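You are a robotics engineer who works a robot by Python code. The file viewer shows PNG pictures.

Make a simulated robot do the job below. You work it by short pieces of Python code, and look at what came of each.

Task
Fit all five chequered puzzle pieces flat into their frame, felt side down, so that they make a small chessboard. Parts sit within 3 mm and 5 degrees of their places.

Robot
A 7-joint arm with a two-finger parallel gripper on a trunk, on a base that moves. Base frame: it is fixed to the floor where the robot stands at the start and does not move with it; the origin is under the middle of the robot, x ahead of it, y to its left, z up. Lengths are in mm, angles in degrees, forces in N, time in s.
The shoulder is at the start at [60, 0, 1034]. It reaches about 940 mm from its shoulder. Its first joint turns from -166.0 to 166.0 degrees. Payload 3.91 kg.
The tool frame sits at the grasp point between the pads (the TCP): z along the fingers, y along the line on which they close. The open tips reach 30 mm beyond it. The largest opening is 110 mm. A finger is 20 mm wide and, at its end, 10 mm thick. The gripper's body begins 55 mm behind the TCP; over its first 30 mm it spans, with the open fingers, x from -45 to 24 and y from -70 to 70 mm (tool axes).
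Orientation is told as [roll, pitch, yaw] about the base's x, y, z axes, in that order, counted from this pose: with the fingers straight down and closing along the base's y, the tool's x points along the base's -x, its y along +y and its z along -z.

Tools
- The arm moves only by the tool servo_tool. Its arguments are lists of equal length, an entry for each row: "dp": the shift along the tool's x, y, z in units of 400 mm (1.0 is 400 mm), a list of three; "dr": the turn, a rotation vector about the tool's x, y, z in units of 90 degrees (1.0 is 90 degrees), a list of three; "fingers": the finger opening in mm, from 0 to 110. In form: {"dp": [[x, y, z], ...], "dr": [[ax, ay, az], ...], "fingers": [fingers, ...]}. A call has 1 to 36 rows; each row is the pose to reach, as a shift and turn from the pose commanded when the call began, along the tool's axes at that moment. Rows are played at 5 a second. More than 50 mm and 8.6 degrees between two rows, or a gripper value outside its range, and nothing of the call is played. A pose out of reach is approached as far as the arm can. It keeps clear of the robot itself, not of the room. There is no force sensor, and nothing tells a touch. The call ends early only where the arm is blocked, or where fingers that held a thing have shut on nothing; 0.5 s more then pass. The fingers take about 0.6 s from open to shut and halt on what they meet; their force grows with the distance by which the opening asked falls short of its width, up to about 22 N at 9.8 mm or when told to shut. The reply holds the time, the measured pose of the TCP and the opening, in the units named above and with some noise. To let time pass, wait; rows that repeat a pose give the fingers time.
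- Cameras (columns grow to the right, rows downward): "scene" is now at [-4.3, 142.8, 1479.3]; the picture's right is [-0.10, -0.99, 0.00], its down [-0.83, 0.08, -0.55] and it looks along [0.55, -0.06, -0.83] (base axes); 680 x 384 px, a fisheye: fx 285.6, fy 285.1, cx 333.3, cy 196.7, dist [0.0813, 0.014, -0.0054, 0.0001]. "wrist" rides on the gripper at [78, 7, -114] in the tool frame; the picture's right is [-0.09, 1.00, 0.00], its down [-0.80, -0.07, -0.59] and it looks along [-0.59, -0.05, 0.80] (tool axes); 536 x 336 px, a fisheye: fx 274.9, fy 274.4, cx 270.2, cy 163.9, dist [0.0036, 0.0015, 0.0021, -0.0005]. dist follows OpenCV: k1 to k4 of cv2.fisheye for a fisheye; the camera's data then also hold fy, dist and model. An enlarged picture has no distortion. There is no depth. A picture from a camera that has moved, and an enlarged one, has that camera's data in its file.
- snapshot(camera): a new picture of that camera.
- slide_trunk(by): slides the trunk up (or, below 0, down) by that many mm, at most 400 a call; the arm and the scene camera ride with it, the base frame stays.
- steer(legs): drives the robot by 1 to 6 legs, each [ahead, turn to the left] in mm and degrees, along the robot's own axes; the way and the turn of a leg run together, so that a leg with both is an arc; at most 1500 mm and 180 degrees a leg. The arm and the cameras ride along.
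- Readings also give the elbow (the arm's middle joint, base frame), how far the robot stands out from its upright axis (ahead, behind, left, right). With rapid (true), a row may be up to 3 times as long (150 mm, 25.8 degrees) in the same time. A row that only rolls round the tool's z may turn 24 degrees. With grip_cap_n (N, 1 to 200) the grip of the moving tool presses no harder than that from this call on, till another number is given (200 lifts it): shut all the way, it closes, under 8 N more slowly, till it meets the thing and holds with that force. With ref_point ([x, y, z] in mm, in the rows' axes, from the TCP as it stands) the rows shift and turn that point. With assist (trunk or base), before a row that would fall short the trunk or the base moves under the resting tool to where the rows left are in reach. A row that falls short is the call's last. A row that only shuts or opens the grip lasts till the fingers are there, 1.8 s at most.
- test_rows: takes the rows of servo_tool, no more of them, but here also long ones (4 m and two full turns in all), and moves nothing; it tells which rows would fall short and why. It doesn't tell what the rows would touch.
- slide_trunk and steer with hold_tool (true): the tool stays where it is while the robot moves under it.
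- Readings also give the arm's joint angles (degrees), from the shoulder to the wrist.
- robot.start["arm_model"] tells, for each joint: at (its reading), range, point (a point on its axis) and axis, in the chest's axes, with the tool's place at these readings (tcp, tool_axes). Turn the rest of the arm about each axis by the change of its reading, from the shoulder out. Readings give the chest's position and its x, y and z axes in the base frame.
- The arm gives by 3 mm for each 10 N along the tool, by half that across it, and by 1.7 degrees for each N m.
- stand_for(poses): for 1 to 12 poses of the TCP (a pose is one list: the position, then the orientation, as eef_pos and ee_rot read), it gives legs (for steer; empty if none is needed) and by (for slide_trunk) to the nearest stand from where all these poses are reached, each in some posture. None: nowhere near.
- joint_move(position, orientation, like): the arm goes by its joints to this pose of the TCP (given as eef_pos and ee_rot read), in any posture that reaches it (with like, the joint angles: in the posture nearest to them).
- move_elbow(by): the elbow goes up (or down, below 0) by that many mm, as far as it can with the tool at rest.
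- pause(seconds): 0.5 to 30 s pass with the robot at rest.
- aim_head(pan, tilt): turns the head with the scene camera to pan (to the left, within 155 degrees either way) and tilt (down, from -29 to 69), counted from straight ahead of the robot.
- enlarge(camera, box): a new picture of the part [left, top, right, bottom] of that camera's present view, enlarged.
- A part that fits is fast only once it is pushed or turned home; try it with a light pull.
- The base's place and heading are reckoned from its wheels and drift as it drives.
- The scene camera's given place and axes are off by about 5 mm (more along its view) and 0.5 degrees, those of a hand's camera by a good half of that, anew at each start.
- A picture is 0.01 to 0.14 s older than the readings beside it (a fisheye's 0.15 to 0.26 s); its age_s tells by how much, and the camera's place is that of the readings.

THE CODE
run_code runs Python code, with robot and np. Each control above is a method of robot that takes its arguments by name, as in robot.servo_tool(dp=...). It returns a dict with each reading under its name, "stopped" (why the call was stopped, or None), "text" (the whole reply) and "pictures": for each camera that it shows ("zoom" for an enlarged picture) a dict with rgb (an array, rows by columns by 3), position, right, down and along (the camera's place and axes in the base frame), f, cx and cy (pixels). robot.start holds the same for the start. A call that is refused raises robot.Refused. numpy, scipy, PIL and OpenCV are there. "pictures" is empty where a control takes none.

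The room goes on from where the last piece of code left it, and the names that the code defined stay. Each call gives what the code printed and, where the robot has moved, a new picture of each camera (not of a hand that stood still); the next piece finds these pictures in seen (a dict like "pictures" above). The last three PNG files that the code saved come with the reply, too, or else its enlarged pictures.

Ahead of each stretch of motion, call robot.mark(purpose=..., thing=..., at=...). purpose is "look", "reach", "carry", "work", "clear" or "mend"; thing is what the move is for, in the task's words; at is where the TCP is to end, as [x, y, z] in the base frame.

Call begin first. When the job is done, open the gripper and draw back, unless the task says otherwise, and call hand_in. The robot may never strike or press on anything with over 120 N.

Request:
begin()

```text
The code runs in /workdir/runs/start0.
t: 0.0
eef_pos: [428.3, -203.5, 1056.7]
ee_rot: [0.1, 0.0, 0.0]
grip_width: 110.1
joint angles: [20.6, 9.4, -9.2, 110.5, 1.7, 60.2, -30.5]
elbow: [151.6, -40.5, 1403.5]
trunk travel left (down, up): [-479.0, 131.0]
robot x, y, heading: [0.1, 1.1, -0.1]
stands out: [485.0, 250.0, 258.0, 273.0]
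chest position: [1.0, -0.7, 1033.0]
chest axes: [[1.0, 0.0, 0.0], [0.0, 1.0, 0.0], [0.0, 0.0, 1.0]]
head pan, tilt: [-5.7, 56.5]
at 0 s; pictures: scene, wrist
```

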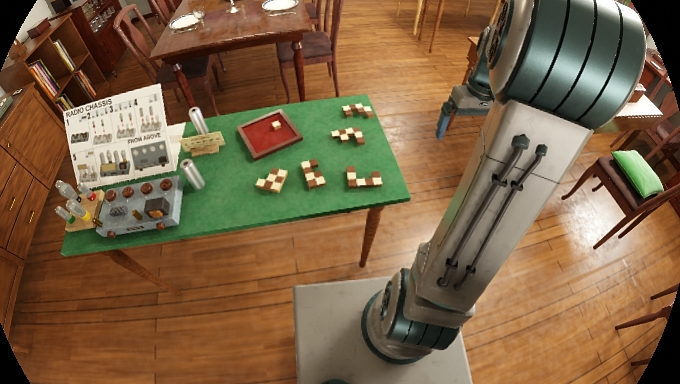

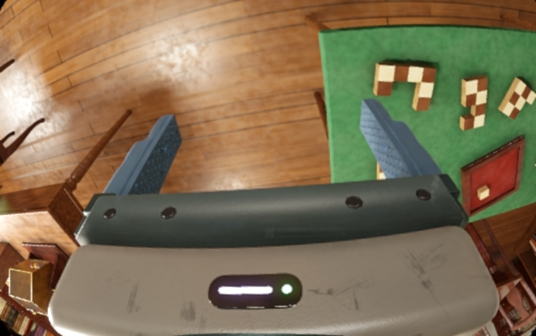

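```python
print(robot.start.keys())
for k,v in robot.start.items():
    if k!='pictures': print(k, v)
for k,p in robot.start['pictures'].items():
    print(k,{a:(b if a!='rgb' else b.shape) for a,b in p.items()})
r=robot.enlarge(camera='scene',box=[225,90,395,205])
z=r['pictures']['zoom']; print({a:(b if a!='rgb' else b.shape) for a,b in z.items()}); print(r['text'])
```

```text
dict_keys(['stopped', 'text', 't', 'eef_pos', 'ee_rot', 'grip_width', 'joint angles', 'elbow', 'trunk travel left (down, up)', 'robot x, y, heading', 'stands out', 'chest position', 'chest axes', 'head pan, tilt', 'pictures', 'arm_model'])
stopped None
text t: 0.0
eef_pos: [428.3, -203.5, 1056.7]
ee_rot: [0.1, 0.0, 0.0]
grip_width: 110.1
joint angles: [20.6, 9.4, -9.2, 110.5, 1.7, 60.2, -30.5]
elbow: [151.6, -40.5, 1403.5]
trunk travel left (down, up): [-479.0, 131.0]
robot x, y, heading: [0.1, 1.1, -0.1]
stands out: [485.0, 250.0, 258.0, 273.0]
chest position: [1.0, -0.7, 1033.0]
chest axes: [[1.0, 0.0, 0.0], [0.0, 1.0, 0.0], [0.0, 0.0, 1.0]]
head pan, tilt: [-5.7, 56.5]
t 0.0
eef_pos [428.3, -203.5, 1056.7]
ee_rot [0.1, 0.0, 0.0]
grip_width 110.1
joint angles [20.6, 9.4, -9.2, 110.5, 1.7, 60.2, -30.5]
elbow [151.6, -40.5, 1403.5]
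trunk travel left (down, up) [-479.0, 131.0]
robot x, y, heading [0.1, 1.1, -0.1]
stands out [485.0, 250.0, 258.0, 273.0]
chest position [1.0, -0.7, 1033.0]
chest axes [[1.0, 0.0, 0.0], [0.0, 1.0, 0.0], [0.0, 0.0, 1.0]]
head pan, tilt [-5.7, 56.5]
arm_model {'at': [20.65, 9.42, -9.16, 110.54, 1.72, 60.17, -30.55], 'range': [[-164.0, 164.0], [-84.0, 118.0], [-147.0, 147.0], [2.0, 147.0], [-164.0, 164.0], [-115.0, 115.0], [-172.0, 172.0]], 'point': [[60.0, 0.0, -159.9], [60.0, 0.0, 0.1], [77.4, -6.6, 112.5], [150.5, -40.6, 368.8], [250.9, -98.5, 345.9], [428.7, -203.5, 227.5], [428.7, -203.4, 157.5]], 'axis': [[0.0, 0.0, -1.0], [0.3526, 0.9358, 0.0], [0.1532, -0.0577, 0.9865], [0.4951, 0.8684, -0.026], [0.7471, -0.4409, -0.4975], [0.5082, 0.8612, 0.0], [-0.0001, 0.0, -1.0]], 'slides': [False, False, False, False, False, False, False], 'tcp': [428.7, -203.4, 22.5], 'tool_axes': [[-1.0, 0.0, 0.0001], [0.0, 1.0, 0.0], [-0.0001, 0.0, -1.0]]}
scene {'position': array([  -4.3,  142.8, 1479.3]), 'right': array([-0.1001, -0.995 ,  0.    ]), 'down': array([-0.8298,  0.0834, -0.5517]), 'along': array([ 0.549 , -0.0552, -0.834 ]), 'f': 285.6, 'cx': 333.3, 'cy': 196.7, 'fy': 285.1, 'dist': array([ 0.0813,  0.014 , -0.0054,  0.0001]), 'model': 'fisheye', 'age_s': 0.244, 'rgb': (384, 680, 3)}
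wrist {'position': array([ 350.7, -197. , 1170.5]), 'right': array([8.92e-02, 9.96e-01, 5.00e-04]), 'down': array([ 0.8019, -0.0721,  0.5932]), 'along': array([ 0.5909, -0.0525, -0.8051]), 'f': 274.9, 'cx': 270.2, 'cy': 163.9, 'fy': 274.4, 'dist': array([ 0.0036,  0.0015,  0.0021, -0.0005]), 'model': 'fisheye', 'age_s': 0.245, 'rgb': (336, 536, 3)}
{'position': array([  -4.3,  142.8, 1479.3]), 'right': array([-0.1001, -0.995 ,  0.    ]), 'down': array([-0.8298,  0.0834, -0.5517]), 'along': array([ 0.549 , -0.0552, -0.834 ]), 'f': 1071.1, 'cx': 437.2, 'cy': 539.4, 'age_s': 0.244, 'rgb': (680, 680, 3)}
3.75 times; it has an f, cx and cy of its own
at 0 s; pictures: 002_zoom.png
```

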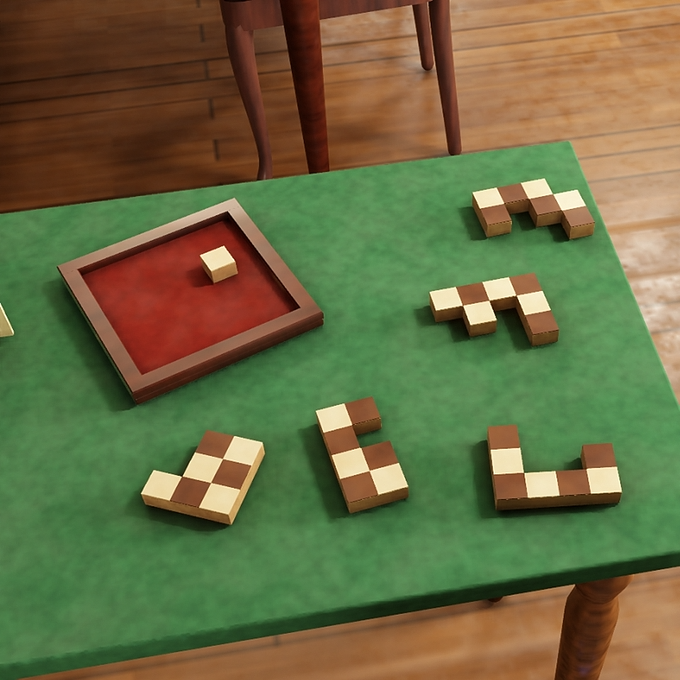

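```python
from PIL import Image
import cv2
Z={}
def zoom(name,cam,box):
    r=robot.enlarge(camera=cam,box=box); z=r['pictures']['zoom']; Z[name]=z
    Image.fromarray(z['rgb']).save(name+'.png'); print(name,z['f'],z['cx'],z['cy'],z['rgb'].shape,z['position'],z['along'],r['text'].split('\n')[0]); return z
zoom('frame','scene',[230,95,310,175])
zoom('front','scene',[250,140,330,220])
zoom('far','scene',[320,85,390,155])
```

```text
frame 2228.4 862.0 850.1 (680, 680, 3) [  -4.3  142.8 1479.3] [ 0.549  -0.0552 -0.834 ] 7.80 times; it has an f, cx and cy of its own
front 2348.8 707.1 482.6 (680, 680, 3) [  -4.3  142.8 1479.3] [ 0.549  -0.0552 -0.834 ] 8.22 times; it has an f, cx and cy of its own
far 2536.7 136.4 1048.2 (680, 680, 3) [  -4.3  142.8 1479.3] [ 0.549  -0.0552 -0.834 ] 8.88 times; it has an f, cx and cy of its own
at 0 s; pictures: frame.png, front.png, far.png
```

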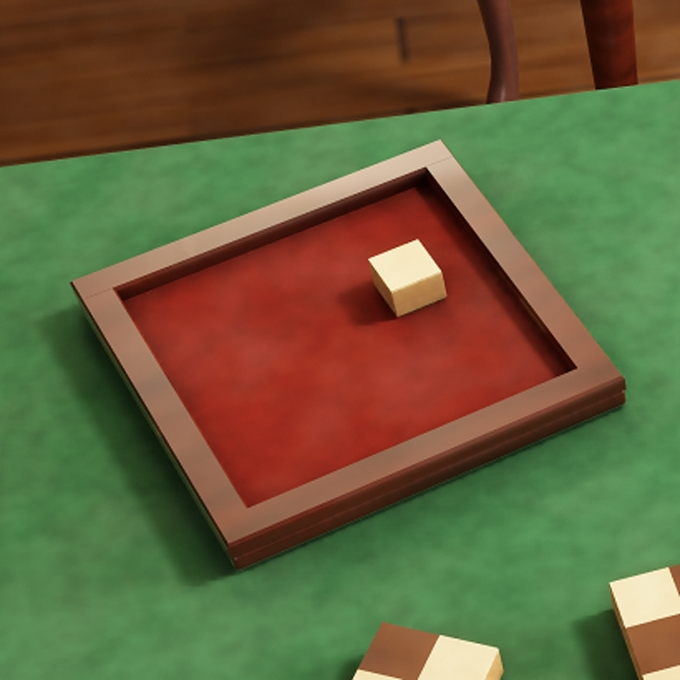

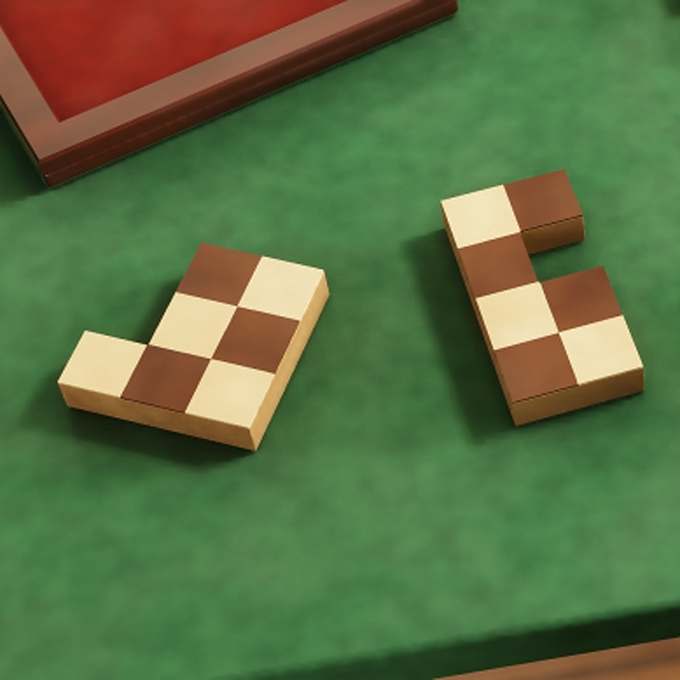

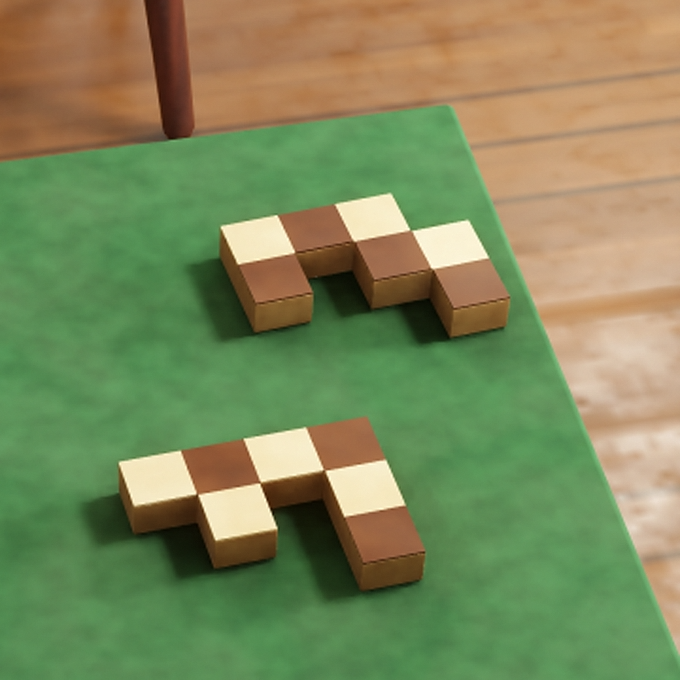

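```python
zoom('U','scene',[325,145,395,215])
zoom('w1','wrist',[365,40,495,150])
zoom('w2','wrist',[440,110,536,220])
```

```text
U 2536.7 97.9 491.7 (680, 680, 3) [  -4.3  142.8 1479.3] [ 0.549  -0.0552 -0.834 ] 8.88 times; it has an f, cx and cy of its own
w1 660.0 -237.4 498.7 (536, 536, 3) [ 350.7 -197.  1170.5] [ 0.5909 -0.0525 -0.8051] 2.40 times; it has an f, cx and cy of its own
w2 708.8 -502.5 263.3 (536, 536, 3) [ 350.7 -197.  1170.5] [ 0.5909 -0.0525 -0.8051] 2.58 times; it has an f, cx and cy of its own
at 0 s; pictures: U.png, w1.png, w2.png
```

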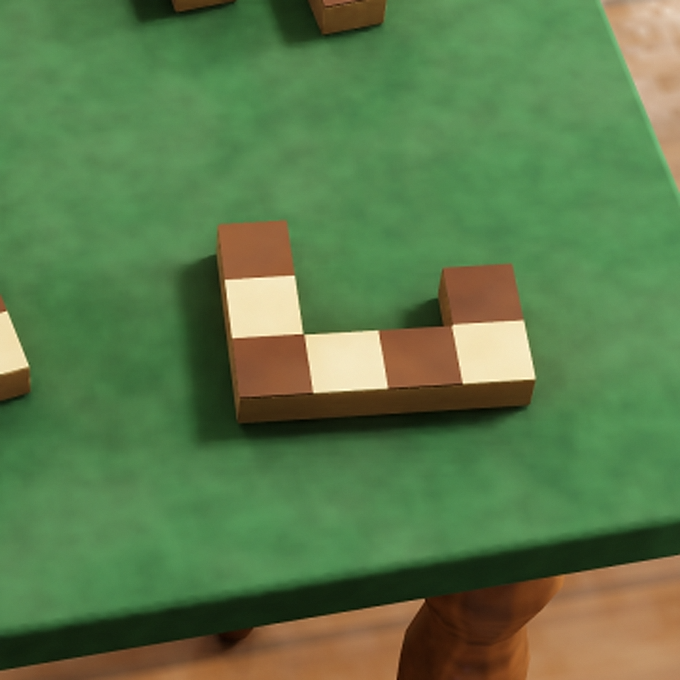

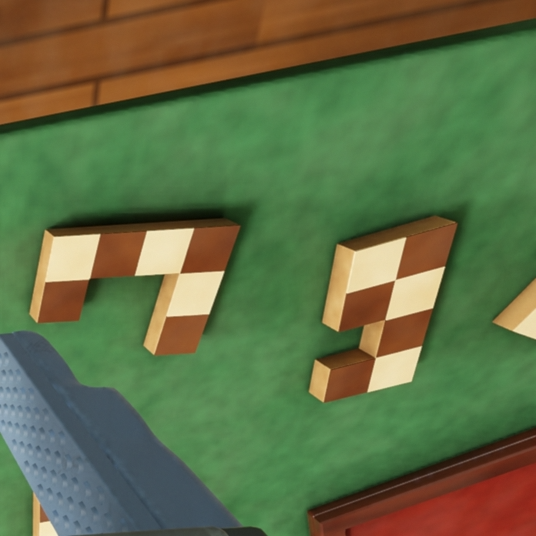

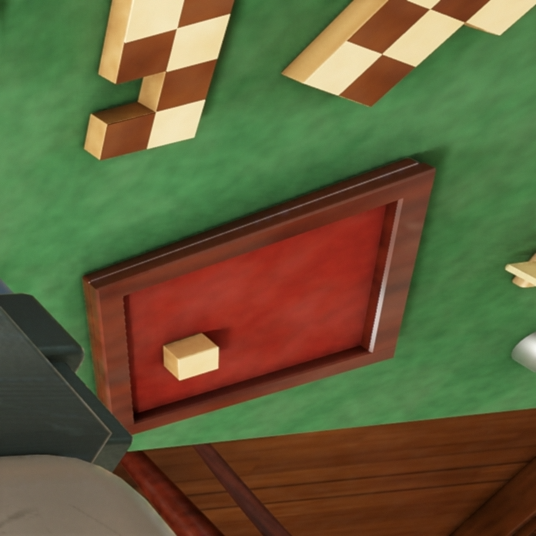

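```python
def ray(p,uv):
    u,v=uv
    x=(u-p['cx'])/p['f']; y=(v-p['cy'])/p.get('fy',p['f'])
    if p.get('model')=='fisheye':
        td=np.hypot(x,y); k=p['dist']; t=td
        for _ in range(20):
            t=t-(t*(1+k[0]*t**2+k[1]*t**4+k[2]*t**6+k[3]*t**8)-td)/(1+3*k[0]*t**2+5*k[1]*t**4+7*k[2]*t**6+9*k[3]*t**8)
        s=np.tan(t)/td if td>1e-9 else 1
        x*=s;y*=s
    d=x*np.array(p['right'])+y*np.array(p['down'])+np.array(p['along'])
    return np.array(p['position'],float),d/np.linalg.norm(d)
def onz(p,uv,z):
    o,d=ray(p,uv); return o+d*(z-o[2])/d[2]
def proj(p,X):
    X=np.atleast_2d(X)-np.array(p['position'])
    x=X@np.array(p['right']);y=X@np.array(p['down']);z=X@np.array(p['along'])
    if p.get('model')=='fisheye':
        r=np.hypot(x,y);t=np.arctan2(r,z);k=p['dist'];td=t*(1+k[0]*t**2+k[1]*t**4+k[2]*t**6+k[3]*t**8)
        return np.c_[p['cx']+p['f']*td*x/r,p['cy']+p['fy']*td*y/r]
    return np.c_[p['cx']+p['f']*x/z,p['cy']+p['f']*y/z]
def tri(obs):
    A=np.zeros((3,3));b=np.zeros(3)
    for p,uv in obs:
        o,d=ray(p,uv);M=np.eye(3)-np.outer(d,d);A+=M;b+=M@o
    X=np.linalg.solve(A,b)
    return X,[np.linalg.norm(np.cross(X-ray(p,uv)[0],ray(p,uv)[1])) for p,uv in obs]
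np.set_printoptions(precision=2,suppress=True,linewidth=150)
for a,b in [((239,397),(240,226)),((535,379),(52,236)),((513,264),(39,322)),((218,224),(195,352)),((287,221),(155,355))]:
    print(tri([(Z['U'],a),(Z['w1'],b)]))
for a,b in [((441,201),(412,381)),((565,170),(325,402)),((643,367),(355,251)),((512,402),(457,222))]:
    print(tri([(Z['front'],a),(Z['w1'],b)]))
for a,b in [((229,544),(436,168)),((625,377),(98,290)),((70,282),(394,358)),((369,259),(218,369)),((418,239),(181,380)),((442,272),(177,359)),((392,291),(218,349))]:
    print(tri([(Z['frame'],a),(Z['w2'],b)]))
```

```text
(array([466.57,  47.6 , 806.5 ]), [np.float64(3.7609125399954393), np.float64(3.7609125399955254)])
(array([463.23, -50.04, 806.98]), [np.float64(4.400970369852928), np.float64(4.400970369852907)])
(array([509.62, -50.79, 809.31]), [np.float64(3.9594505068120487), np.float64(3.959450506812139)])
(array([538.46,  45.48, 806.31]), [np.float64(4.352892547684143), np.float64(4.352892547684287)])
(array([537.75,  21.97, 806.53]), [np.float64(3.9483770502157705), np.float64(3.948377050215699)])
(array([569.88, 183.57, 805.32]), [np.float64(3.862199565863727), np.float64(3.8621995658638353)])
(array([580.24, 136.58, 805.33]), [np.float64(3.98250820525041), np.float64(3.9825082052502707)])
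(array([485.99, 114.76, 805.44]), [np.float64(3.930733138672678), np.float64(3.930733138672728)])
(array([475.26, 161.8 , 805.55]), [np.float64(3.9849196192679637), np.float64(3.984919619268162)])
(array([603.18, 332.91, 806.73]), [np.float64(4.360596035446494), np.float64(4.360596035446511)])
(array([680.21, 173.14, 806.66]), [np.float64(4.141666338620463), np.float64(4.141666338620547)])
(array([764.82, 411.31, 804.82]), [np.float64(3.503225884025933), np.float64(3.5032258840257975)])
(array([756.15, 280.43, 813.28]), [np.float64(3.877597076723597), np.float64(3.8775970767235606)])
(array([765.4 , 259.3 , 813.85]), [np.float64(4.34102622144953), np.float64(4.341026221449443)])
(array([745.63, 249.08, 811.84]), [np.float64(4.40912901186244), np.float64(4.4091290118623965)])
(array([735.38, 270.19, 813.37]), [np.float64(3.6353619971606976), np.float64(3.635361997160773)])
at 0 s; pictures: none, as the robot has not moved
```

```python
zt=806
fo=[onz(Z['frame'],a,zt) for a in [(229,544),(625,377),(440,140),(70,282)]]
fi=[onz(Z['frame'],a,zt) for a in [(247,507),(577,368),(426,167),(113,289)]]
print(np.array(fo),np.array(fi))
for f in (fo,fi): print([np.linalg.norm(f[i]-f[(i+1)%4]).round(1) for i in range(4)])
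eu=(fi[1]-fi[0]);eu/=np.linalg.norm(eu);ev=(fi[3]-fi[0]);ev/=np.linalg.norm(ev)
print(eu,ev,eu@ev)
for a in [(369,259),(418,239),(442,272),(392,291)]:
    X=onz(Z['frame'],a,812.5)-fi[0]; print(X@eu,X@ev)
def height(p,top,bot,zt):
    T=onz(p,top,zt); best=min(np.arange(0,40,.1),key=lambda h:np.linalg.norm(proj(p,T-[0,0,h])[0]-bot)); return best
print('U',height(Z['U'],(239,397),(239,423),zt),height(Z['U'],(535,379),(530,404),zt))
print('A',height(Z['front'],(249,428),(256,451),zt))
print('frame',height(Z['frame'],(229,544),(238,571),zt),height(Z['frame'],(625,377),(626,403),zt),'inner',height(Z['frame'],(426,167),(429,183),zt))
print('cube',height(Z['frame'],(392,291),(397,317),812.5))
PC={'A':{(0,0):1,(1,0):0,(2,0):1,(1,1):1,(2,1):0,(1,2):0,(2,2):1},
'B':{(0,0):0,(1,0):1,(0,1):1,(1,1):0,(0,2):0,(0,3):1,(1,3):0},
'C':{(0,0):0,(1,0):1,(2,0):0,(3,0):1,(0,1):1,(0,2):0,(3,1):0},
'D':{(0,2):1,(1,2):0,(2,2):1,(3,2):0,(1,1):1,(3,1):1,(3,0):0},
'E':{(0,2):1,(1,2):0,(2,2):1,(0,1):0,(2,1):0,(3,1):1,(3,0):0}}
def rotc(c,k):
    for _ in range(k%4): c=(-c[1],c[0])
    return c
def solve(fixed,colour=True):
    pl={}
    for n,P in PC.items():
        pl[n]=[]
        for k in range(4):
            for dx in range(-6,12):
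                for dy in range(-6,12):
                    cs={(rotc(c,k)[0]+dx,rotc(c,k)[1]+dy):v for c,v in P.items()}
                    if all(0<=a<6 and 0<=b<6 and (a,b)!=fixed and (not colour or v==int((a+b-sum(fixed))%2==0)) for (a,b),v in cs.items()):
                        pl[n].append((k,dx,dy,frozenset(cs)))
    sols=[]
    def rec(i,used,cur):
        if i==5: sols.append(dict(cur));return
        n='ABCDE'[i]
        for q in pl[n]:
            if not(used&q[3]): rec(i+1,used|q[3],cur+[(n,q)])
    rec(0,frozenset(),[]);return sols
sols=solve((4,4)); print(len(sols),len(solve((4,4),False)))
for s in sols:
    print({n:q[:3] for n,q in s.items()})
    for b in range(5,-1,-1): print(' '.join(next((n for n,q in s.items() if (a,b) in q[3]),'#') for a in range(6)))
```

```text
[[609.68 334.59 806.  ]
 [686.79 173.72 806.  ]
 [847.18 251.9  806.  ]
 [768.8  411.96 806.  ]] [[628.85 328.47 806.  ]
 [694.14 193.69 806.  ]
 [829.08 258.15 806.  ]
 [762.48 392.94 806.  ]]
[np.float64(178.4), np.float64(178.4), np.float64(178.2), np.float64(176.9)]
[np.float64(149.8), np.float64(149.5), np.float64(150.3), np.float64(148.4)]
[ 0.44 -0.9   0.  ] [0.9  0.43 0.  ] 0.0015599778070923423
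100.9387736754742 100.27614200041276
124.58434149489102 100.73620309315328
124.43455400532541 76.25193504985377
100.96388344132359 76.76092604050628
U 14.700000000000001 14.0
A 14.4
frame 16.400000000000002 15.100000000000001 inner 9.1
cube 14.8
0 0
at 0 s; pictures: none, as the robot has not moved
```

```python
sols=solve((4,3)); print(len(sols),len(solve((4,3),False)))
for s in sols:
    print({n:q[:3] for n,q in s.items()})
    for b in range(5,-1,-1): print(' '.join(next((n for n,q in s.items() if (a,b) in q[3]),'#') for a in range(6)))
```

```text
1 1
{'A': (3, 3, 2), 'B': (2, 5, 5), 'C': (2, 3, 5), 'D': (3, 0, 3), 'E': (1, 2, 1)}
C C C C B B
C E E C B B
E E D C # B
E D D A B B
E E D A A A
D D D A A A
at 0 s; pictures: none, as the robot has not moved
```

```python
from scipy.optimize import least_squares
from scipy.ndimage import map_coordinates, gaussian_filter1d
from scipy.spatial.transform import Rotation as Rot
def R2(t): t=np.radians(t); return np.array([[np.cos(t),-np.sin(t)],[np.sin(t),np.cos(t)]])
def Rz(t): return Rot.from_euler('z',t,degrees=True).as_matrix()
man={'A':('front',[((0,0),(58,381)),((3,0),(249,428)),((3,3),(324,269)),((1,3),(201,243)),((0,1),(86,331))]),
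'B':('front',[((0,0),(512,402)),((2,0),(643,367)),((2,4),(565,170)),((0,4),(441,201))]),
'C':('U',[((0,0),(239,397)),((4,0),(535,379)),((4,2),(513,264)),((0,3),(218,224))]),
'D':('far',[((0,3),(118,462)),((4,3),(367,417)),((4,0),(425,551)),((3,0),(361,563))]),
'E':('far',[((0,3),(220,226)),((3,3),(392,193)),((4,0),(510,297)),((0,1),(253,304))])}
pose0={}
for n,(im,pts) in man.items():
    G=np.array([p[0] for p in pts],float);W=np.array([onz(Z[im],p[1],zt)[:2] for p in pts])
    r=least_squares(lambda q:((G*q[3])@R2(q[2]).T+q[:2]-W).ravel(),[*W[0],-90,24]); pose0[n]=r.x[:3]; print(n,r.x,np.abs(r.fun).max().round(2))
# edges of a piece in grid units: (a,b,normal(out),kind,colour)
def pedges(n):
    P=PC[n] if isinstance(n,str) else n;E=[]
    for (i,j),v in P.items():
        for d,a,b in [((1,0),(i+1,j),(i+1,j+1)),((0,1),(i,j+1),(i+1,j+1)),((-1,0),(i,j),(i,j+1)),((0,-1),(i,j),(i+1,j))]:
            if (i+d[0],j+d[1]) in P:
                if v==0: E.append((np.array(a,float),np.array(b,float),np.array(d,float),'in',v))
            else: E.append((np.array(a,float),np.array(b,float),np.array(d,float),'out',v))
    return E
def findedge(img,uv,nrm,w=6,half=2):
    t=np.array([-nrm[1],nrm[0]]); s=np.arange(-w-3,w+3.01,.25)
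    pts=uv[None,None]+s[:,None,None]*nrm+np.arange(-half,half+.1)[None,:,None]*t
    H,W=img.shape[:2]
    if pts[...,0].min()<1 or pts[...,1].min()<1 or pts[...,0].max()>W-2 or pts[...,1].max()>H-2: return None
    pr=np.stack([map_coordinates(img[...,c],[pts[...,1],pts[...,0]],order=1).mean(1) for c in range(3)],1)
    g=np.linalg.norm(gaussian_filter1d(pr,2.5,axis=0,order=1),axis=1)*4
    m=np.abs(s)<=w; i=np.argmax(g*m)
    if abs(s[i])>=w-.01: return None
    den=g[i-1]-2*g[i]+g[i+1]; o=.5*(g[i-1]-g[i+1])/den if den<0 else 0
    return uv+nrm*(s[i]+o*.25),g[i]
def fitpiece0(n,p,q0):
    img=p['rgb'].astype(float); q=np.array([*q0,24.5,.4,0.])
    S=[(a+(b-a)*t,d,k,v) for a,b,d,k,v in pedges(n) for t in np.linspace(.15,.85,6)]
    def W(q,G,D,out):
        L=G*q[3]-D*np.where(out,q[4],q[5])[:,None]; return np.c_[L@R2(q[2]).T+q[:2],np.full(len(L),zt)]
    G=np.array([s[0] for s in S]);D=np.array([s[1] for s in S]);out=np.array([s[2]=='out' for s in S])
    for w in (6,3):
        U=proj(p,W(q,G,D,out));T=proj(p,W(q,G+D[:,::-1]*.01,D,out))-U;N=np.c_[-T[:,1],T[:,0]];N/=np.linalg.norm(N,axis=1)[:,None]
        F=[findedge(img,u,nn,w) for u,nn in zip(U,N)];ok=np.array([f is not None and f[1]>6 for f in F]);M=np.array([f[0] for f,o in zip(F,ok) if o])
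        r=least_squares(lambda q:((proj(p,W(q,G[ok],D[ok],out[ok]))-M)*N[ok]).sum(1),q,loss='soft_l1',f_scale=.4);q=r.x
    print(n,q,ok.sum(),len(ok),r.fun.std().round(2));return q
for n in man: pose0[n]=fitpiece0(n,Z[man[n][0]],pose0[n])[:3]
sp=robot.start['pictures']['scene']
print('table corners',[onz(sp,a,791) for a in [(411,197),(366,93),(62,252),(240,222)]])
print('chest',[onz(sp,(294,287),z) for z in (800,850,874)])
```

```text
A [ 504.29  322.43 -111.32   24.21] 0.67
B [479.6  163.21 -77.28  24.24] 0.13
C [471.16  48.51 -91.7   24.37] 0.39
D [630.45  67.51 -81.34  24.3 ] 0.41
E [760.86  11.94 -79.77  24.53] 0.88
A [ 504.24  323.48 -111.43   24.61    0.34    0.05] 120 120 0.38
B [479.2  163.3  -77.08  24.61   0.48   0.09] 126 126 0.21
C [470.79  49.01 -91.46  24.63   0.42   0.07] 132 132 0.44
D [629.96  67.94 -81.22  24.62   0.36   0.05] 132 132 0.31
E [760.79  11.76 -79.5   24.69   0.47   0.1 ] 132 132 0.29
table corners [array([ 424.85, -130.14,  791.  ]), array([931.13, -82.63, 791.  ]), array([322.65, 993.42, 791.  ]), array([390.16, 366.25, 791.  ])]
chest [array([191.46, 218.61, 800.  ]), array([177.05, 213.03, 850.  ]), array([170.13, 210.35, 874.  ])]
at 0 s; pictures: none, as the robot has not moved
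```

```python
sol=sols[0]; s=24.62
Fc=np.mean(fi,0)[:2]; Fth=np.degrees(np.arctan2(eu[1],eu[0])); print(Fc,Fth)
# grips in board coordinates (grid-line units), yaw of the tool relative to frame u-axis, width in cells
GR={'C':((2.1,5.5),0,1),'B':((5.05,4.0),0,4),'A':((4.5,1.2),90,3),'D':((2.42,2.0),0,4),'E':((1.0,3.4),90,2)}
def piece2board(n,g):
    k,dx,dy=sol[n][:3]; return (np.array(g,float)-.5)@R2(90*k).T+[dx+.5,dy+.5]
def board2piece(n,b):
    k,dx,dy=sol[n][:3]; return (np.array(b,float)-[dx+.5,dy+.5])@R2(90*k)+.5
wrap=lambda a:(a+180)%360-180
poses=[]
for n,(b,yw,wd) in GR.items():
    g=board2piece(n,b); pk=pose0[n][:2]+R2(pose0[n][2])@g*s; ypk=wrap(pose0[n][2]-90*sol[n][0]+yw)
    pl=Fc+R2(Fth)@(np.array(b)-3)*s; ypl=Fth+yw
    print(n,g,pk,round(ypk,1),pl,round(ypl,1)); poses+=[[*pk,835,0,0,ypk],[*pl,850,0,0,ypl]]
poses=[[float(a) for a in p] for p in poses]
print(robot.stand_for(poses=poses))
zoom('fl','wrist',[120,95,200,175]);zoom('fr','wrist',[340,85,420,165]);
```

```text
[728.63 293.31] -64.15474837996514
C [1.9 0.5] [481.9    1.93] 88.5 [774.37 340.09] -64.2
B [0.95 2.  ] [532.42 151.51] 102.9 [772.79 258.62] -64.2
A [1.8 1.5] [522.43 268.74] 68.6 [704.85 240.76] 25.8
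D [2.   2.42] [696.36  28.37] 8.8 [700.25 295.43] -64.2
E [2.4 2. ] [819.97 -37.37] -79.5 [716.03 341.92] 25.8
{'stopped': None, 'text': 'legs: [[0.0, 26.6], [167.7, 0.0], [0.0, -26.6]]\nby: 0.0', 'legs': [[0.0, 26.6], [167.7, 0.0], [0.0, -26.6]], 'by': 0.0, 'pictures': {}}
fl 1484.1 923.2 446.5 (536, 536, 3) [ 350.7 -197.  1170.5] [ 0.59 -0.05 -0.81] 5.40 times; it has an f, cx and cy of its own
fr 1468.7 -381.5 506.8 (536, 536, 3) [ 350.7 -197.  1170.5] [ 0.59 -0.05 -0.81] 5.34 times; it has an f, cx and cy of its own
at 0 s; pictures: scene, wrist, fl.png, fr.png
```

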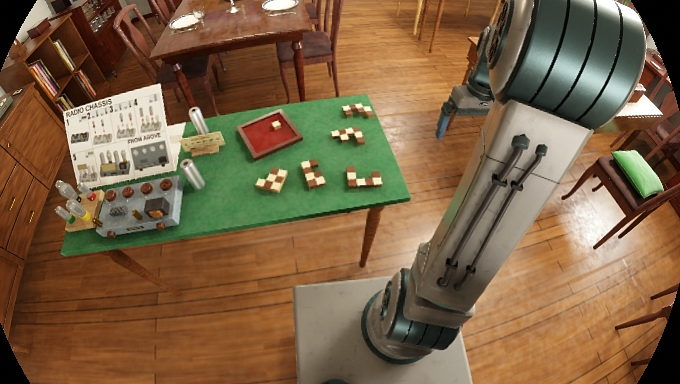

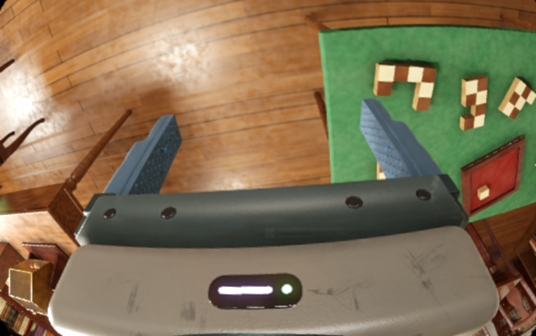

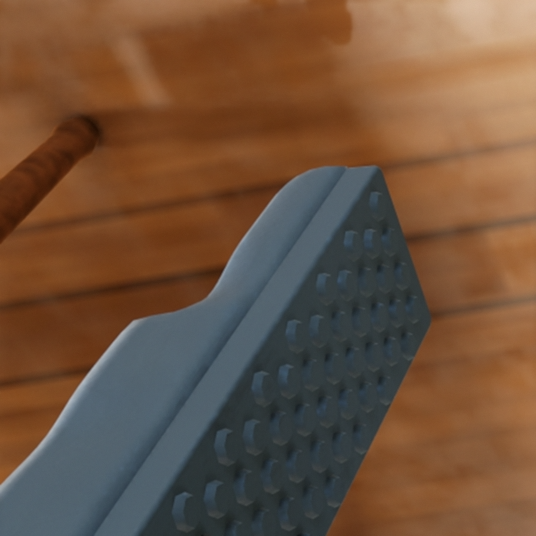

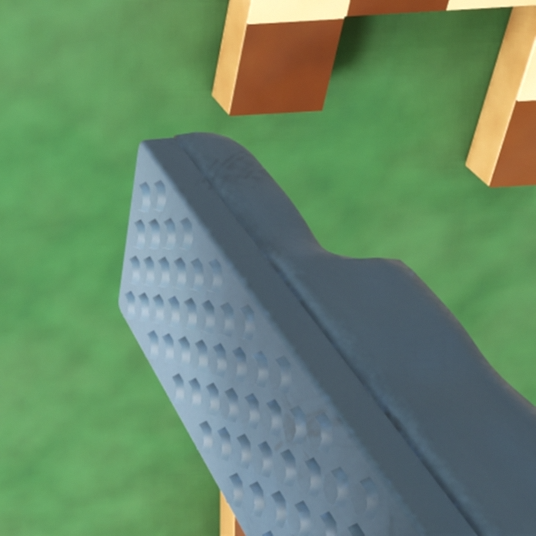

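```python
R0=np.diag([-1.,1,-1])
def Rtool(rpy): return Rot.from_euler('xyz',rpy,degrees=True).as_matrix()@R0
st=robot.start
Rt=Rtool(st['ee_rot']);Pt=np.array(st['eef_pos'])
for im,uv,y in [('fl',(378,166),-55),('fl',(431,320),-55),('fr',(141,141),55),('fr',(119,303),55)]:
    o,d=ray(Z[im],uv);o=Rt.T@(o-Pt);d=Rt.T@d;print(im,o+d*(y-o[1])/d[1])
print('leg foot',onz(sp,(362,265),0),'leg top',[onz(sp,(376,210),z) for z in (550,600,650)])
print([ (z,proj(sp,np.array([60,0,z]))) for z in (1034,874,800,700)])
print([(z,onz(sp,(294,287),z),onz(sp,(470,380),z)) for z in (874,700,600,500,400,300)])
for sx,sy in [(120,0),(150,0),(150,75),(120,75)]:
    print(sx,sy,[int(np.hypot(p[0]-60-sx,p[1]-sy)) for p in poses])
zoom('base','scene',[260,170,480,384]);
```

```text
fl [ 15.87 -55.    25.39]
fl [ -2.83 -55.    25.73]
fr [13.39 55.   30.94]
fr [-5.8  55.   31.39]
leg foot [509.76 -65.84   0.  ] leg top [array([530.64, -74.39, 550.  ]), array([501.86, -62.71, 600.  ]), array([473.08, -51.02, 650.  ])]
[(1034, array([[420.67, 312.7 ]])), (874, array([[399.33, 327.25]])), (800, array([[392.58, 331.71]])), (700, array([[385.36, 336.41]]))]
[(874, array([170.13, 210.35, 874.  ]), array([ -73.71, -126.43,  874.  ])), (700, array([220.28, 229.77, 700.  ]), array([ -93.66, -203.82,  700.  ])), (600, array([249.09, 240.93, 600.  ]), array([-105.13, -248.3 ,  600.  ])), (500, array([277.91, 252.09, 500.  ]), array([-116.59, -292.77,  500.  ])), (400, array([306.73, 263.25, 400.  ]), array([-128.06, -337.25,  400.  ])), (300, array([335.55, 274.41, 300.  ]), array([-139.53, -381.73,  300.  ]))]
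120 0 [301, 684, 383, 646, 435, 577, 517, 598, 641, 635]
150 0 [271, 658, 356, 619, 412, 550, 487, 572, 611, 610]
150 75 [281, 623, 331, 591, 367, 521, 488, 537, 620, 572]
120 75 [310, 650, 360, 620, 393, 550, 518, 565, 649, 598]
base 742.8 217.5 81.7 (680, 680, 3) [  -4.3  142.8 1479.3] [ 0.55 -0.06 -0.83] 2.60 times; it has an f, cx and cy of its own
at 0 s; pictures: base.png
```

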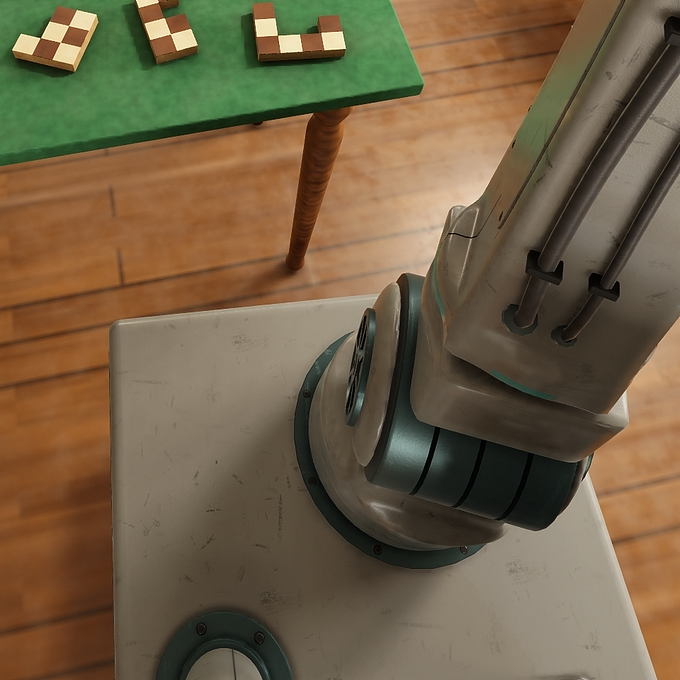

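```python
AM=st['arm_model']
def fk(q):
    R=np.eye(3);t=np.zeros(3)
    for a,p,q0,qq in zip(AM['axis'],AM['point'],AM['at'],q):
        a=np.array(a)/np.linalg.norm(a);p=np.array(p);Ri=Rot.from_rotvec(a*np.radians(qq-q0)).as_matrix()
        t=t+R@(p-Ri@p);R=R@Ri
    return R@np.array(AM['tcp'])+t,R@np.array(AM['tool_axes']).T
rg=np.array(AM['range'])
def ik(P,R,q0):
    def f(q):
        p,r=fk(q);return np.r_[p-P,300*Rot.from_matrix(r@R.T).as_rotvec(),.01*q[2]]
    r=least_squares(f,q0,bounds=(rg[:,0],rg[:,1]));return r.x,np.abs(r.fun[:6]).max()
for sx in (115,130):
  for p in poses:
    for dz in (0,):
        az=np.degrees(np.arctan2(p[1],p[0]-60-sx))
        q,e=ik(np.array(p[:3])-[sx,0,1033-dz],Rtool(p[3:]),[-az,30,0,90,0,60,np.clip(az-p[5],-170,170)]);print(sx,q,round(e,2))
```

```text
115 [ -0.36  22.72   0.   142.59   0.01  14.68 -88.19] 0.0
115 [-29.57  63.32  -0.    51.89   0.01  64.78  93.72] 0.0
115 [-22.97  28.91   0.   128.1    0.01  22.98 -79.96] 0.0
115 [-23.4   56.22  -0.    66.6    0.01  57.17  87.54] 0.0
115 [-37.72  33.25   0.   118.42   0.01  28.32 -30.86] 0.0
115 [-24.44  46.45   0.    86.85   0.01  46.7   -1.42] 0.0
115 [ -3.11  41.18   0.   101.2    0.01  37.61  -5.68] 0.0
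115 [-29.36  49.09  -0.    81.37   0.01  49.53  93.5 ] 0.0
115 [ 3.31 56.64 -0.   68.49  0.01 54.87 76.17] 0.0
115 [-32.29  54.41  -0.    70.34   0.01  55.24   6.44] 0.0
130 [ -0.38  21.68   0.   145.16   0.01  13.15 -88.17] 0.0
130 [-30.2   60.63  -0.    57.46   0.01  61.9   94.34] 0.0
130 [-23.87  27.8    0.   130.62   0.01  21.57 -79.06] 0.0
130 [-23.93  54.04  -0.    71.11   0.01  54.84  88.08] 0.0
130 [-38.95  32.22   0.   120.7    0.01  27.07 -29.63] 0.0
130 [-25.06  44.79   0.    90.29   0.01  44.92  -0.79] 0.0
130 [ -3.21  39.65   0.   104.49   0.01  35.85  -5.59] 0.0
130 [-30.07  47.4   -0.    84.87   0.01  47.72  94.22] 0.0
130 [ 3.39 54.37 -0.   73.24  0.01 52.38 76.1 ] 0.0
130 [-33.02  52.52  -0.    74.26   0.01  53.21   7.17] 0.0
at 0 s; pictures: none, as the robot has not moved
```

```python
robot.mark(purpose='reach',thing='puzzle pieces',at=[548,-203,1057])
r=robot.steer(legs=[[120,0]]);print(r['text']);last=r
```

```text
t: 1.5
eef_pos: [548.5, -202.6, 1055.3]
ee_rot: [0.1, 0.0, 0.0]
grip_width: 110.1
joint angles: [20.6, 9.4, -9.2, 110.5, 1.7, 60.2, -30.5]
elbow: [270.7, -38.1, 1401.6]
trunk travel left (down, up): [-479.0, 131.0]
robot x, y, heading: [122.8, -2.4, -0.2]
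stands out: [485.0, 250.0, 258.0, 273.0]
chest position: [119.5, 0.2, 1032.7]
chest axes: [[1.0, 0.0004, -0.0004], [-0.0004, 1.0, 0.0], [0.0004, 0.0, 1.0]]
head pan, tilt: [-5.7, 56.5]
at 1 s; pictures: scene, wrist
```

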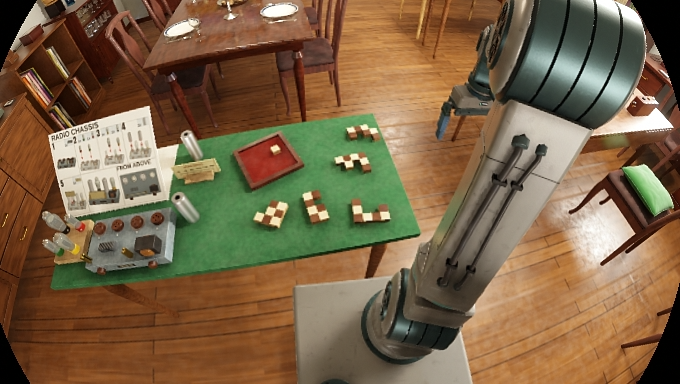

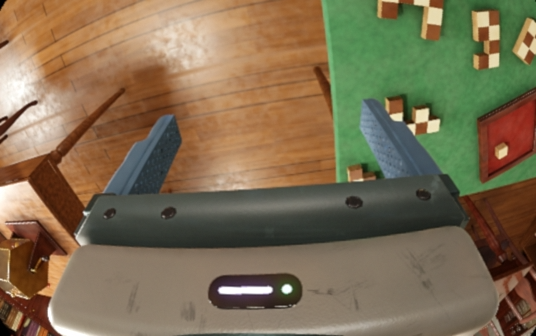

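```python
r=robot.snapshot(camera='wrist');print(r.keys(),r['text'])
for i in range(3):
    p=robot.snapshot(camera='wrist')['pictures']['wrist'];print(p['position'],p['along']*100,p['right']*100)
def zoomat(name,cam,Xs,m=6,save=False):
    p=robot.snapshot(camera=cam)['pictures'][cam];U=proj(p,np.array(Xs));H,W=p['rgb'].shape[:2]
    box=[max(0,U[:,0].min()-m),max(0,U[:,1].min()-m),min(W,U[:,0].max()+m),min(H,U[:,1].max()+m)]
    z=robot.enlarge(camera=cam,box=[int(round(b)) for b in box])['pictures']['zoom'];Z[name]=z
    if save: Image.fromarray(z['rgb']).save(name+'.png')
    return z
def corners(n,q,z=None):
    G=np.array([e[0] for e in pedges(n)]+[e[1] for e in pedges(n)]);return np.c_[G*s@R2(q[2]).T+q[:2],np.full(len(G),zt if z is None else z)]
pose1={}
for n in 'ABCDE':
    z=zoomat('s1'+n,'scene',corners(n,pose0[n]),m=8)
    q=fitpiece0(n,z,pose0[n]);q=fitpiece0(n,z,q[:3]);pose1[n]=q[:3]
zoomat('s1F','scene',fo,save=True);zoomat('w1F','wrist',fo,save=True);zoomat('w1B','wrist',corners('B',pose0['B']),m=15,save=True);
```

```text
dict_keys(['stopped', 'text', 'taken', 'pictures']) taken
[ 471.7 -196.6 1170.6] [ 59.13  -5.13 -80.48] [ 8.59 99.63 -0.04]
[ 471.7 -196.6 1170.6] [ 59.13  -5.13 -80.48] [ 8.59 99.63 -0.04]
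[ 471.7 -196.6 1170.6] [ 59.13  -5.13 -80.48] [ 8.59 99.63 -0.04]
A [ 505.86  324.08 -111.45   24.56    0.37    0.03] 120 120 0.37
A [ 505.86  324.08 -111.45   24.56    0.37    0.03] 120 120 0.37
B [480.72 164.03 -77.07  24.54   0.42   0.06] 114 126 0.27
B [480.72 164.03 -77.07  24.54   0.42   0.06] 114 126 0.27
C [472.29  49.97 -91.49  24.6    0.43   0.06] 132 132 0.25
C [472.29  49.97 -91.49  24.6    0.43   0.06] 132 132 0.25
D [630.97  69.03 -81.23  24.58   0.39   0.05] 132 132 0.25
D [630.97  69.03 -81.23  24.58   0.39   0.06] 132 132 0.25
E [761.37  13.04 -79.51  24.63   0.49   0.09] 132 132 0.22
E [761.38  13.04 -79.51  24.63   0.49   0.09] 132 132 0.22
at 1 s; pictures: s1F.png, w1F.png, w1B.png
```

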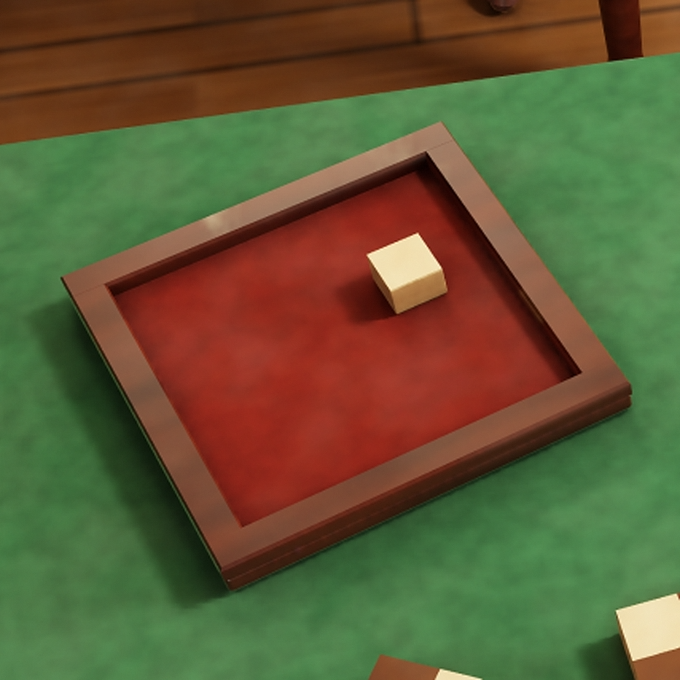

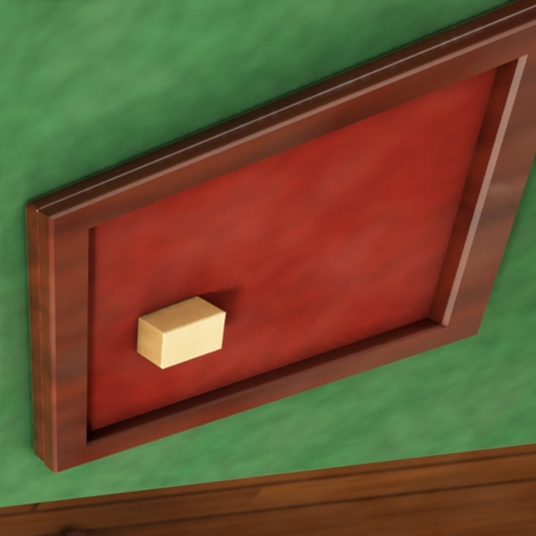

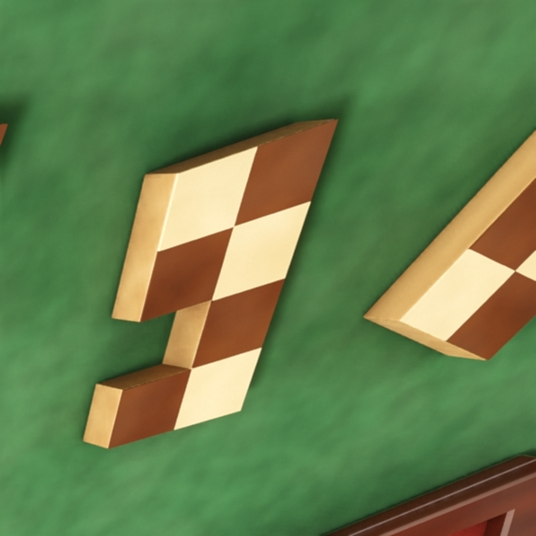

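```python
from scipy.spatial.transform import Slerp
def camR(p):
    M=np.c_[p['right'],p['down'],p['along']];u,_,v=np.linalg.svd(M);return u@v
wp0=st['pictures']['wrist']
Rtc=R0.T@camR(wp0); ptc=R0.T@(wp0['position']-np.array([428.7,-203.4,1056.5]));print(ptc)
def toolpose(p):
    R=camR(p)@Rtc.T;return np.array(p['position'])-R@ptc,R
def rpy(R): return Rot.from_matrix(R@R0.T).as_euler('xyz',degrees=True)
Pc,Rc=toolpose(Z['w1F']);Fg=110.;print(Pc,rpy(Rc))
def mkrows(L):
    return dict(dp=[(Rc.T@(p-Pc)/400).tolist() for p,R,f in L],dr=[(Rot.from_matrix(Rc.T@R).as_rotvec(degrees=True)/90).tolist() for p,R,f in L],fingers=[float(f) for p,R,f in L])
LOG=[]
def play(L,**kw):
    global Pc,Rc,Fg,last
    r=robot.servo_tool(**mkrows(L),**kw);last=r
    Pc,Rc,Fg=np.array(L[-1][0],float),L[-1][1],L[-1][2]
    p=robot.snapshot(camera='wrist')['pictures']['wrist'];P,R=toolpose(p)
    print('t',r['t'],'stopped',r['stopped'],'| cmd',Pc,rpy(Rc),'| cam',P,rpy(R),'| eef',r['eef_pos'],r['ee_rot'],'grip',r['grip_width'],'\n q',r['joint angles'],r['trunk travel left (down, up)'])
    LOG.append((Pc.copy(),Rc.copy(),P,R,r['eef_pos'],r['ee_rot']))
    return r
def arc(P1,R1,f1,up0=0,up1=0,vmax=44,wmax=8.2,rot=(0,1),nmin=3):
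    # flowing path: cubic Bezier that leaves upward by up0 and arrives from above by up1
    P0=Pc.copy();P1=np.array(P1,float)
    c0=P0+[0,0,up0] if up0 else P0+(P1-P0)/3; c1=P1+[0,0,up1] if up1 else P0+(P1-P0)*2/3
    t=np.linspace(0,1,600)[:,None];B=(1-t)**3*P0+3*(1-t)**2*t*c0+3*(1-t)*t**2*c1+t**3*P1
    rv=Rot.from_matrix(R1@Rc.T).as_rotvec(degrees=True)
    a=np.clip((t[:,0]-rot[0])/(rot[1]-rot[0]),0,1);a=a*a*(3-2*a) if (up0 or up1) else a
    c=np.r_[0,np.cumsum(np.maximum(np.linalg.norm(np.diff(B,axis=0),axis=1)/vmax,np.diff(a)*np.linalg.norm(rv)/wmax))]
    n=max(nmin,int(np.ceil(c[-1]+1.5)));w=np.ones(n);w[0]=.5;w[-1]=.3;w[-2]=.7
    L=[]
    for x in np.cumsum(w)/w.sum():
        ai=np.interp(x*c[-1],c,a);L.append((np.array([np.interp(x*c[-1],c,B[:,i]) for i in range(3)]),Rot.from_rotvec(rv*ai,degrees=True).as_matrix()@Rc,Fg+(f1-Fg)*np.clip((ai-.1)/.6,0,1)))
    return L
def Ryaw(y): return Rz(y)@R0
def pickpose(n,q):
    b,yw,wd=GR[n];g=board2piece(n,b);return q[:2]+R2(q[2])@g*s,wrap(q[2]-90*sol[n][0]+yw)
pk,y=pickpose('C',pose1['C'])
L=arc([*pk,862],Ryaw(y),44,up1=70);print(len(L),robot.test_rows(**mkrows(L))['text'])
robot.mark(purpose='reach',thing='U-shaped puzzle piece',at=[*map(float,pk),831])
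play(L);
```

```text
[  78.     6.4 -114. ]
[ 549.76 -202.85 1056.63] [-0.06 -0.02  0.19]
13 every row is in reach
t 4.5 stopped None | cmd [483.38   2.89 862.  ] [ 0.    0.   88.51] | cam [481.91   4.13 863.33] [ 0.07 -0.17 88.35] | eef [482.7, 4.3, 862.2] [0.1, 0.0, 88.3] grip 43.8 
 q [7.5, 17.7, 8.8, 143.0, -7.9, 19.8, -80.0] [-479.0, 131.0]
at 4 s; pictures: scene, wrist
```

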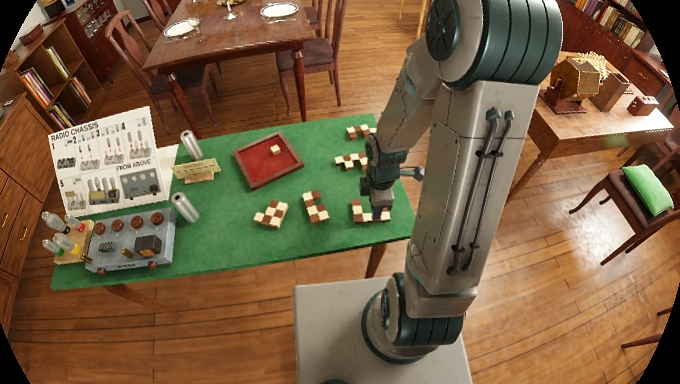

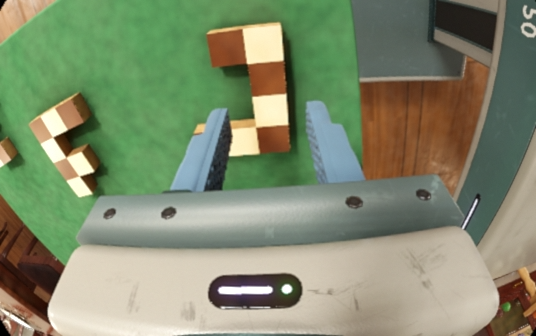

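```python
zoom('w2C','wrist',[180,10,340,170]);zoom('w2f','wrist',[200,70,340,190]);zoom('w2D','wrist',[15,80,120,205]);
```

```text
w2C 791.5 304.1 517.6 (536, 536, 3) [473.4 -74.  977.1] [ 0.07  0.59 -0.8 ] 2.88 times; it has an f, cx and cy of its own
w2f 988.5 268.5 399.8 (536, 536, 3) [473.4 -74.  977.1] [ 0.07  0.59 -0.8 ] 3.60 times; it has an f, cx and cy of its own
w2D 685.8 953.1 350.8 (536, 536, 3) [473.4 -74.  977.1] [ 0.07  0.59 -0.8 ] 2.49 times; it has an f, cx and cy of its own
at 4 s; pictures: w2C.png, w2f.png, w2D.png
```

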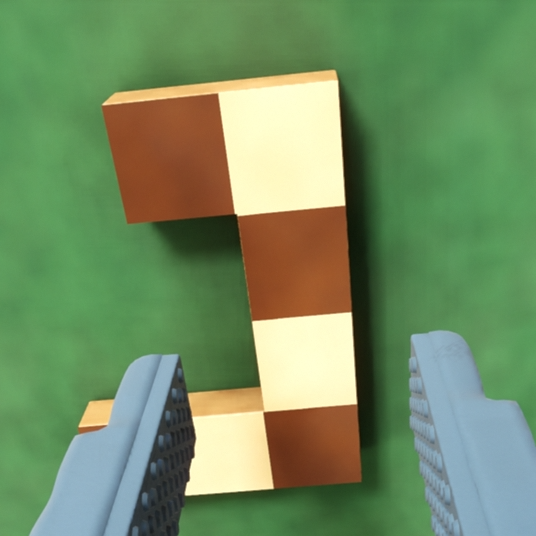

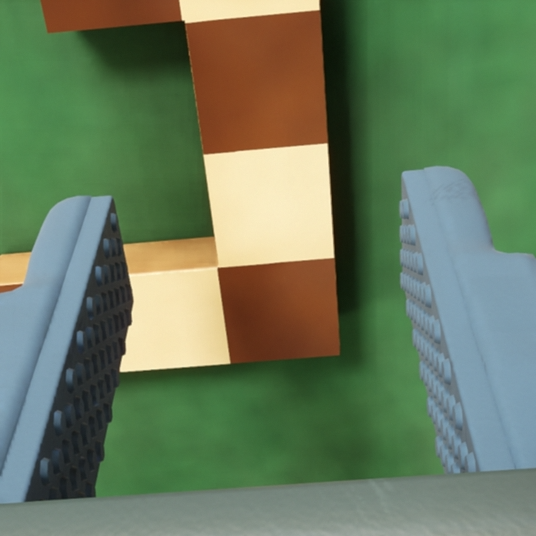

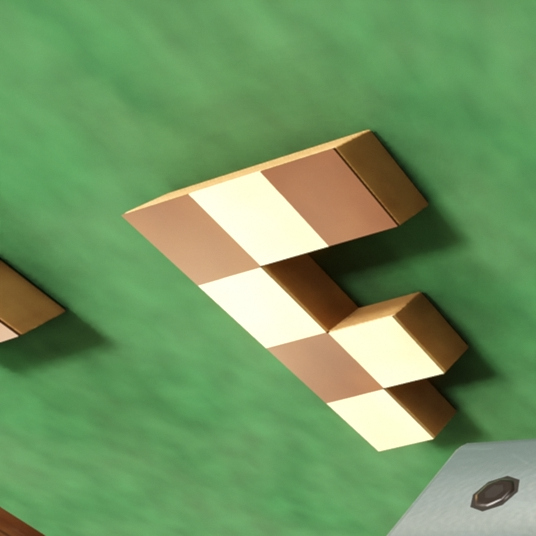

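```python
zoom('s2C','scene',[335,160,415,240]);zoom('f2l','wrist',[185,90,265,170]);zoom('f2r','wrist',[275,85,355,165]);
```

```text
s2C 2359.7 -13.8 311.4 (680, 680, 3) [ 115.1  143.5 1479.3] [ 0.55 -0.06 -0.83] 8.26 times; it has an f, cx and cy of its own
f2l 1732.1 568.4 495.1 (536, 536, 3) [473.4 -74.  977.1] [ 0.07  0.59 -0.8 ] 6.30 times; it has an f, cx and cy of its own
f2r 1726.8 -30.2 528.1 (536, 536, 3) [473.4 -74.  977.1] [ 0.07  0.59 -0.8 ] 6.28 times; it has an f, cx and cy of its own
at 4 s; pictures: s2C.png, f2l.png, f2r.png
```

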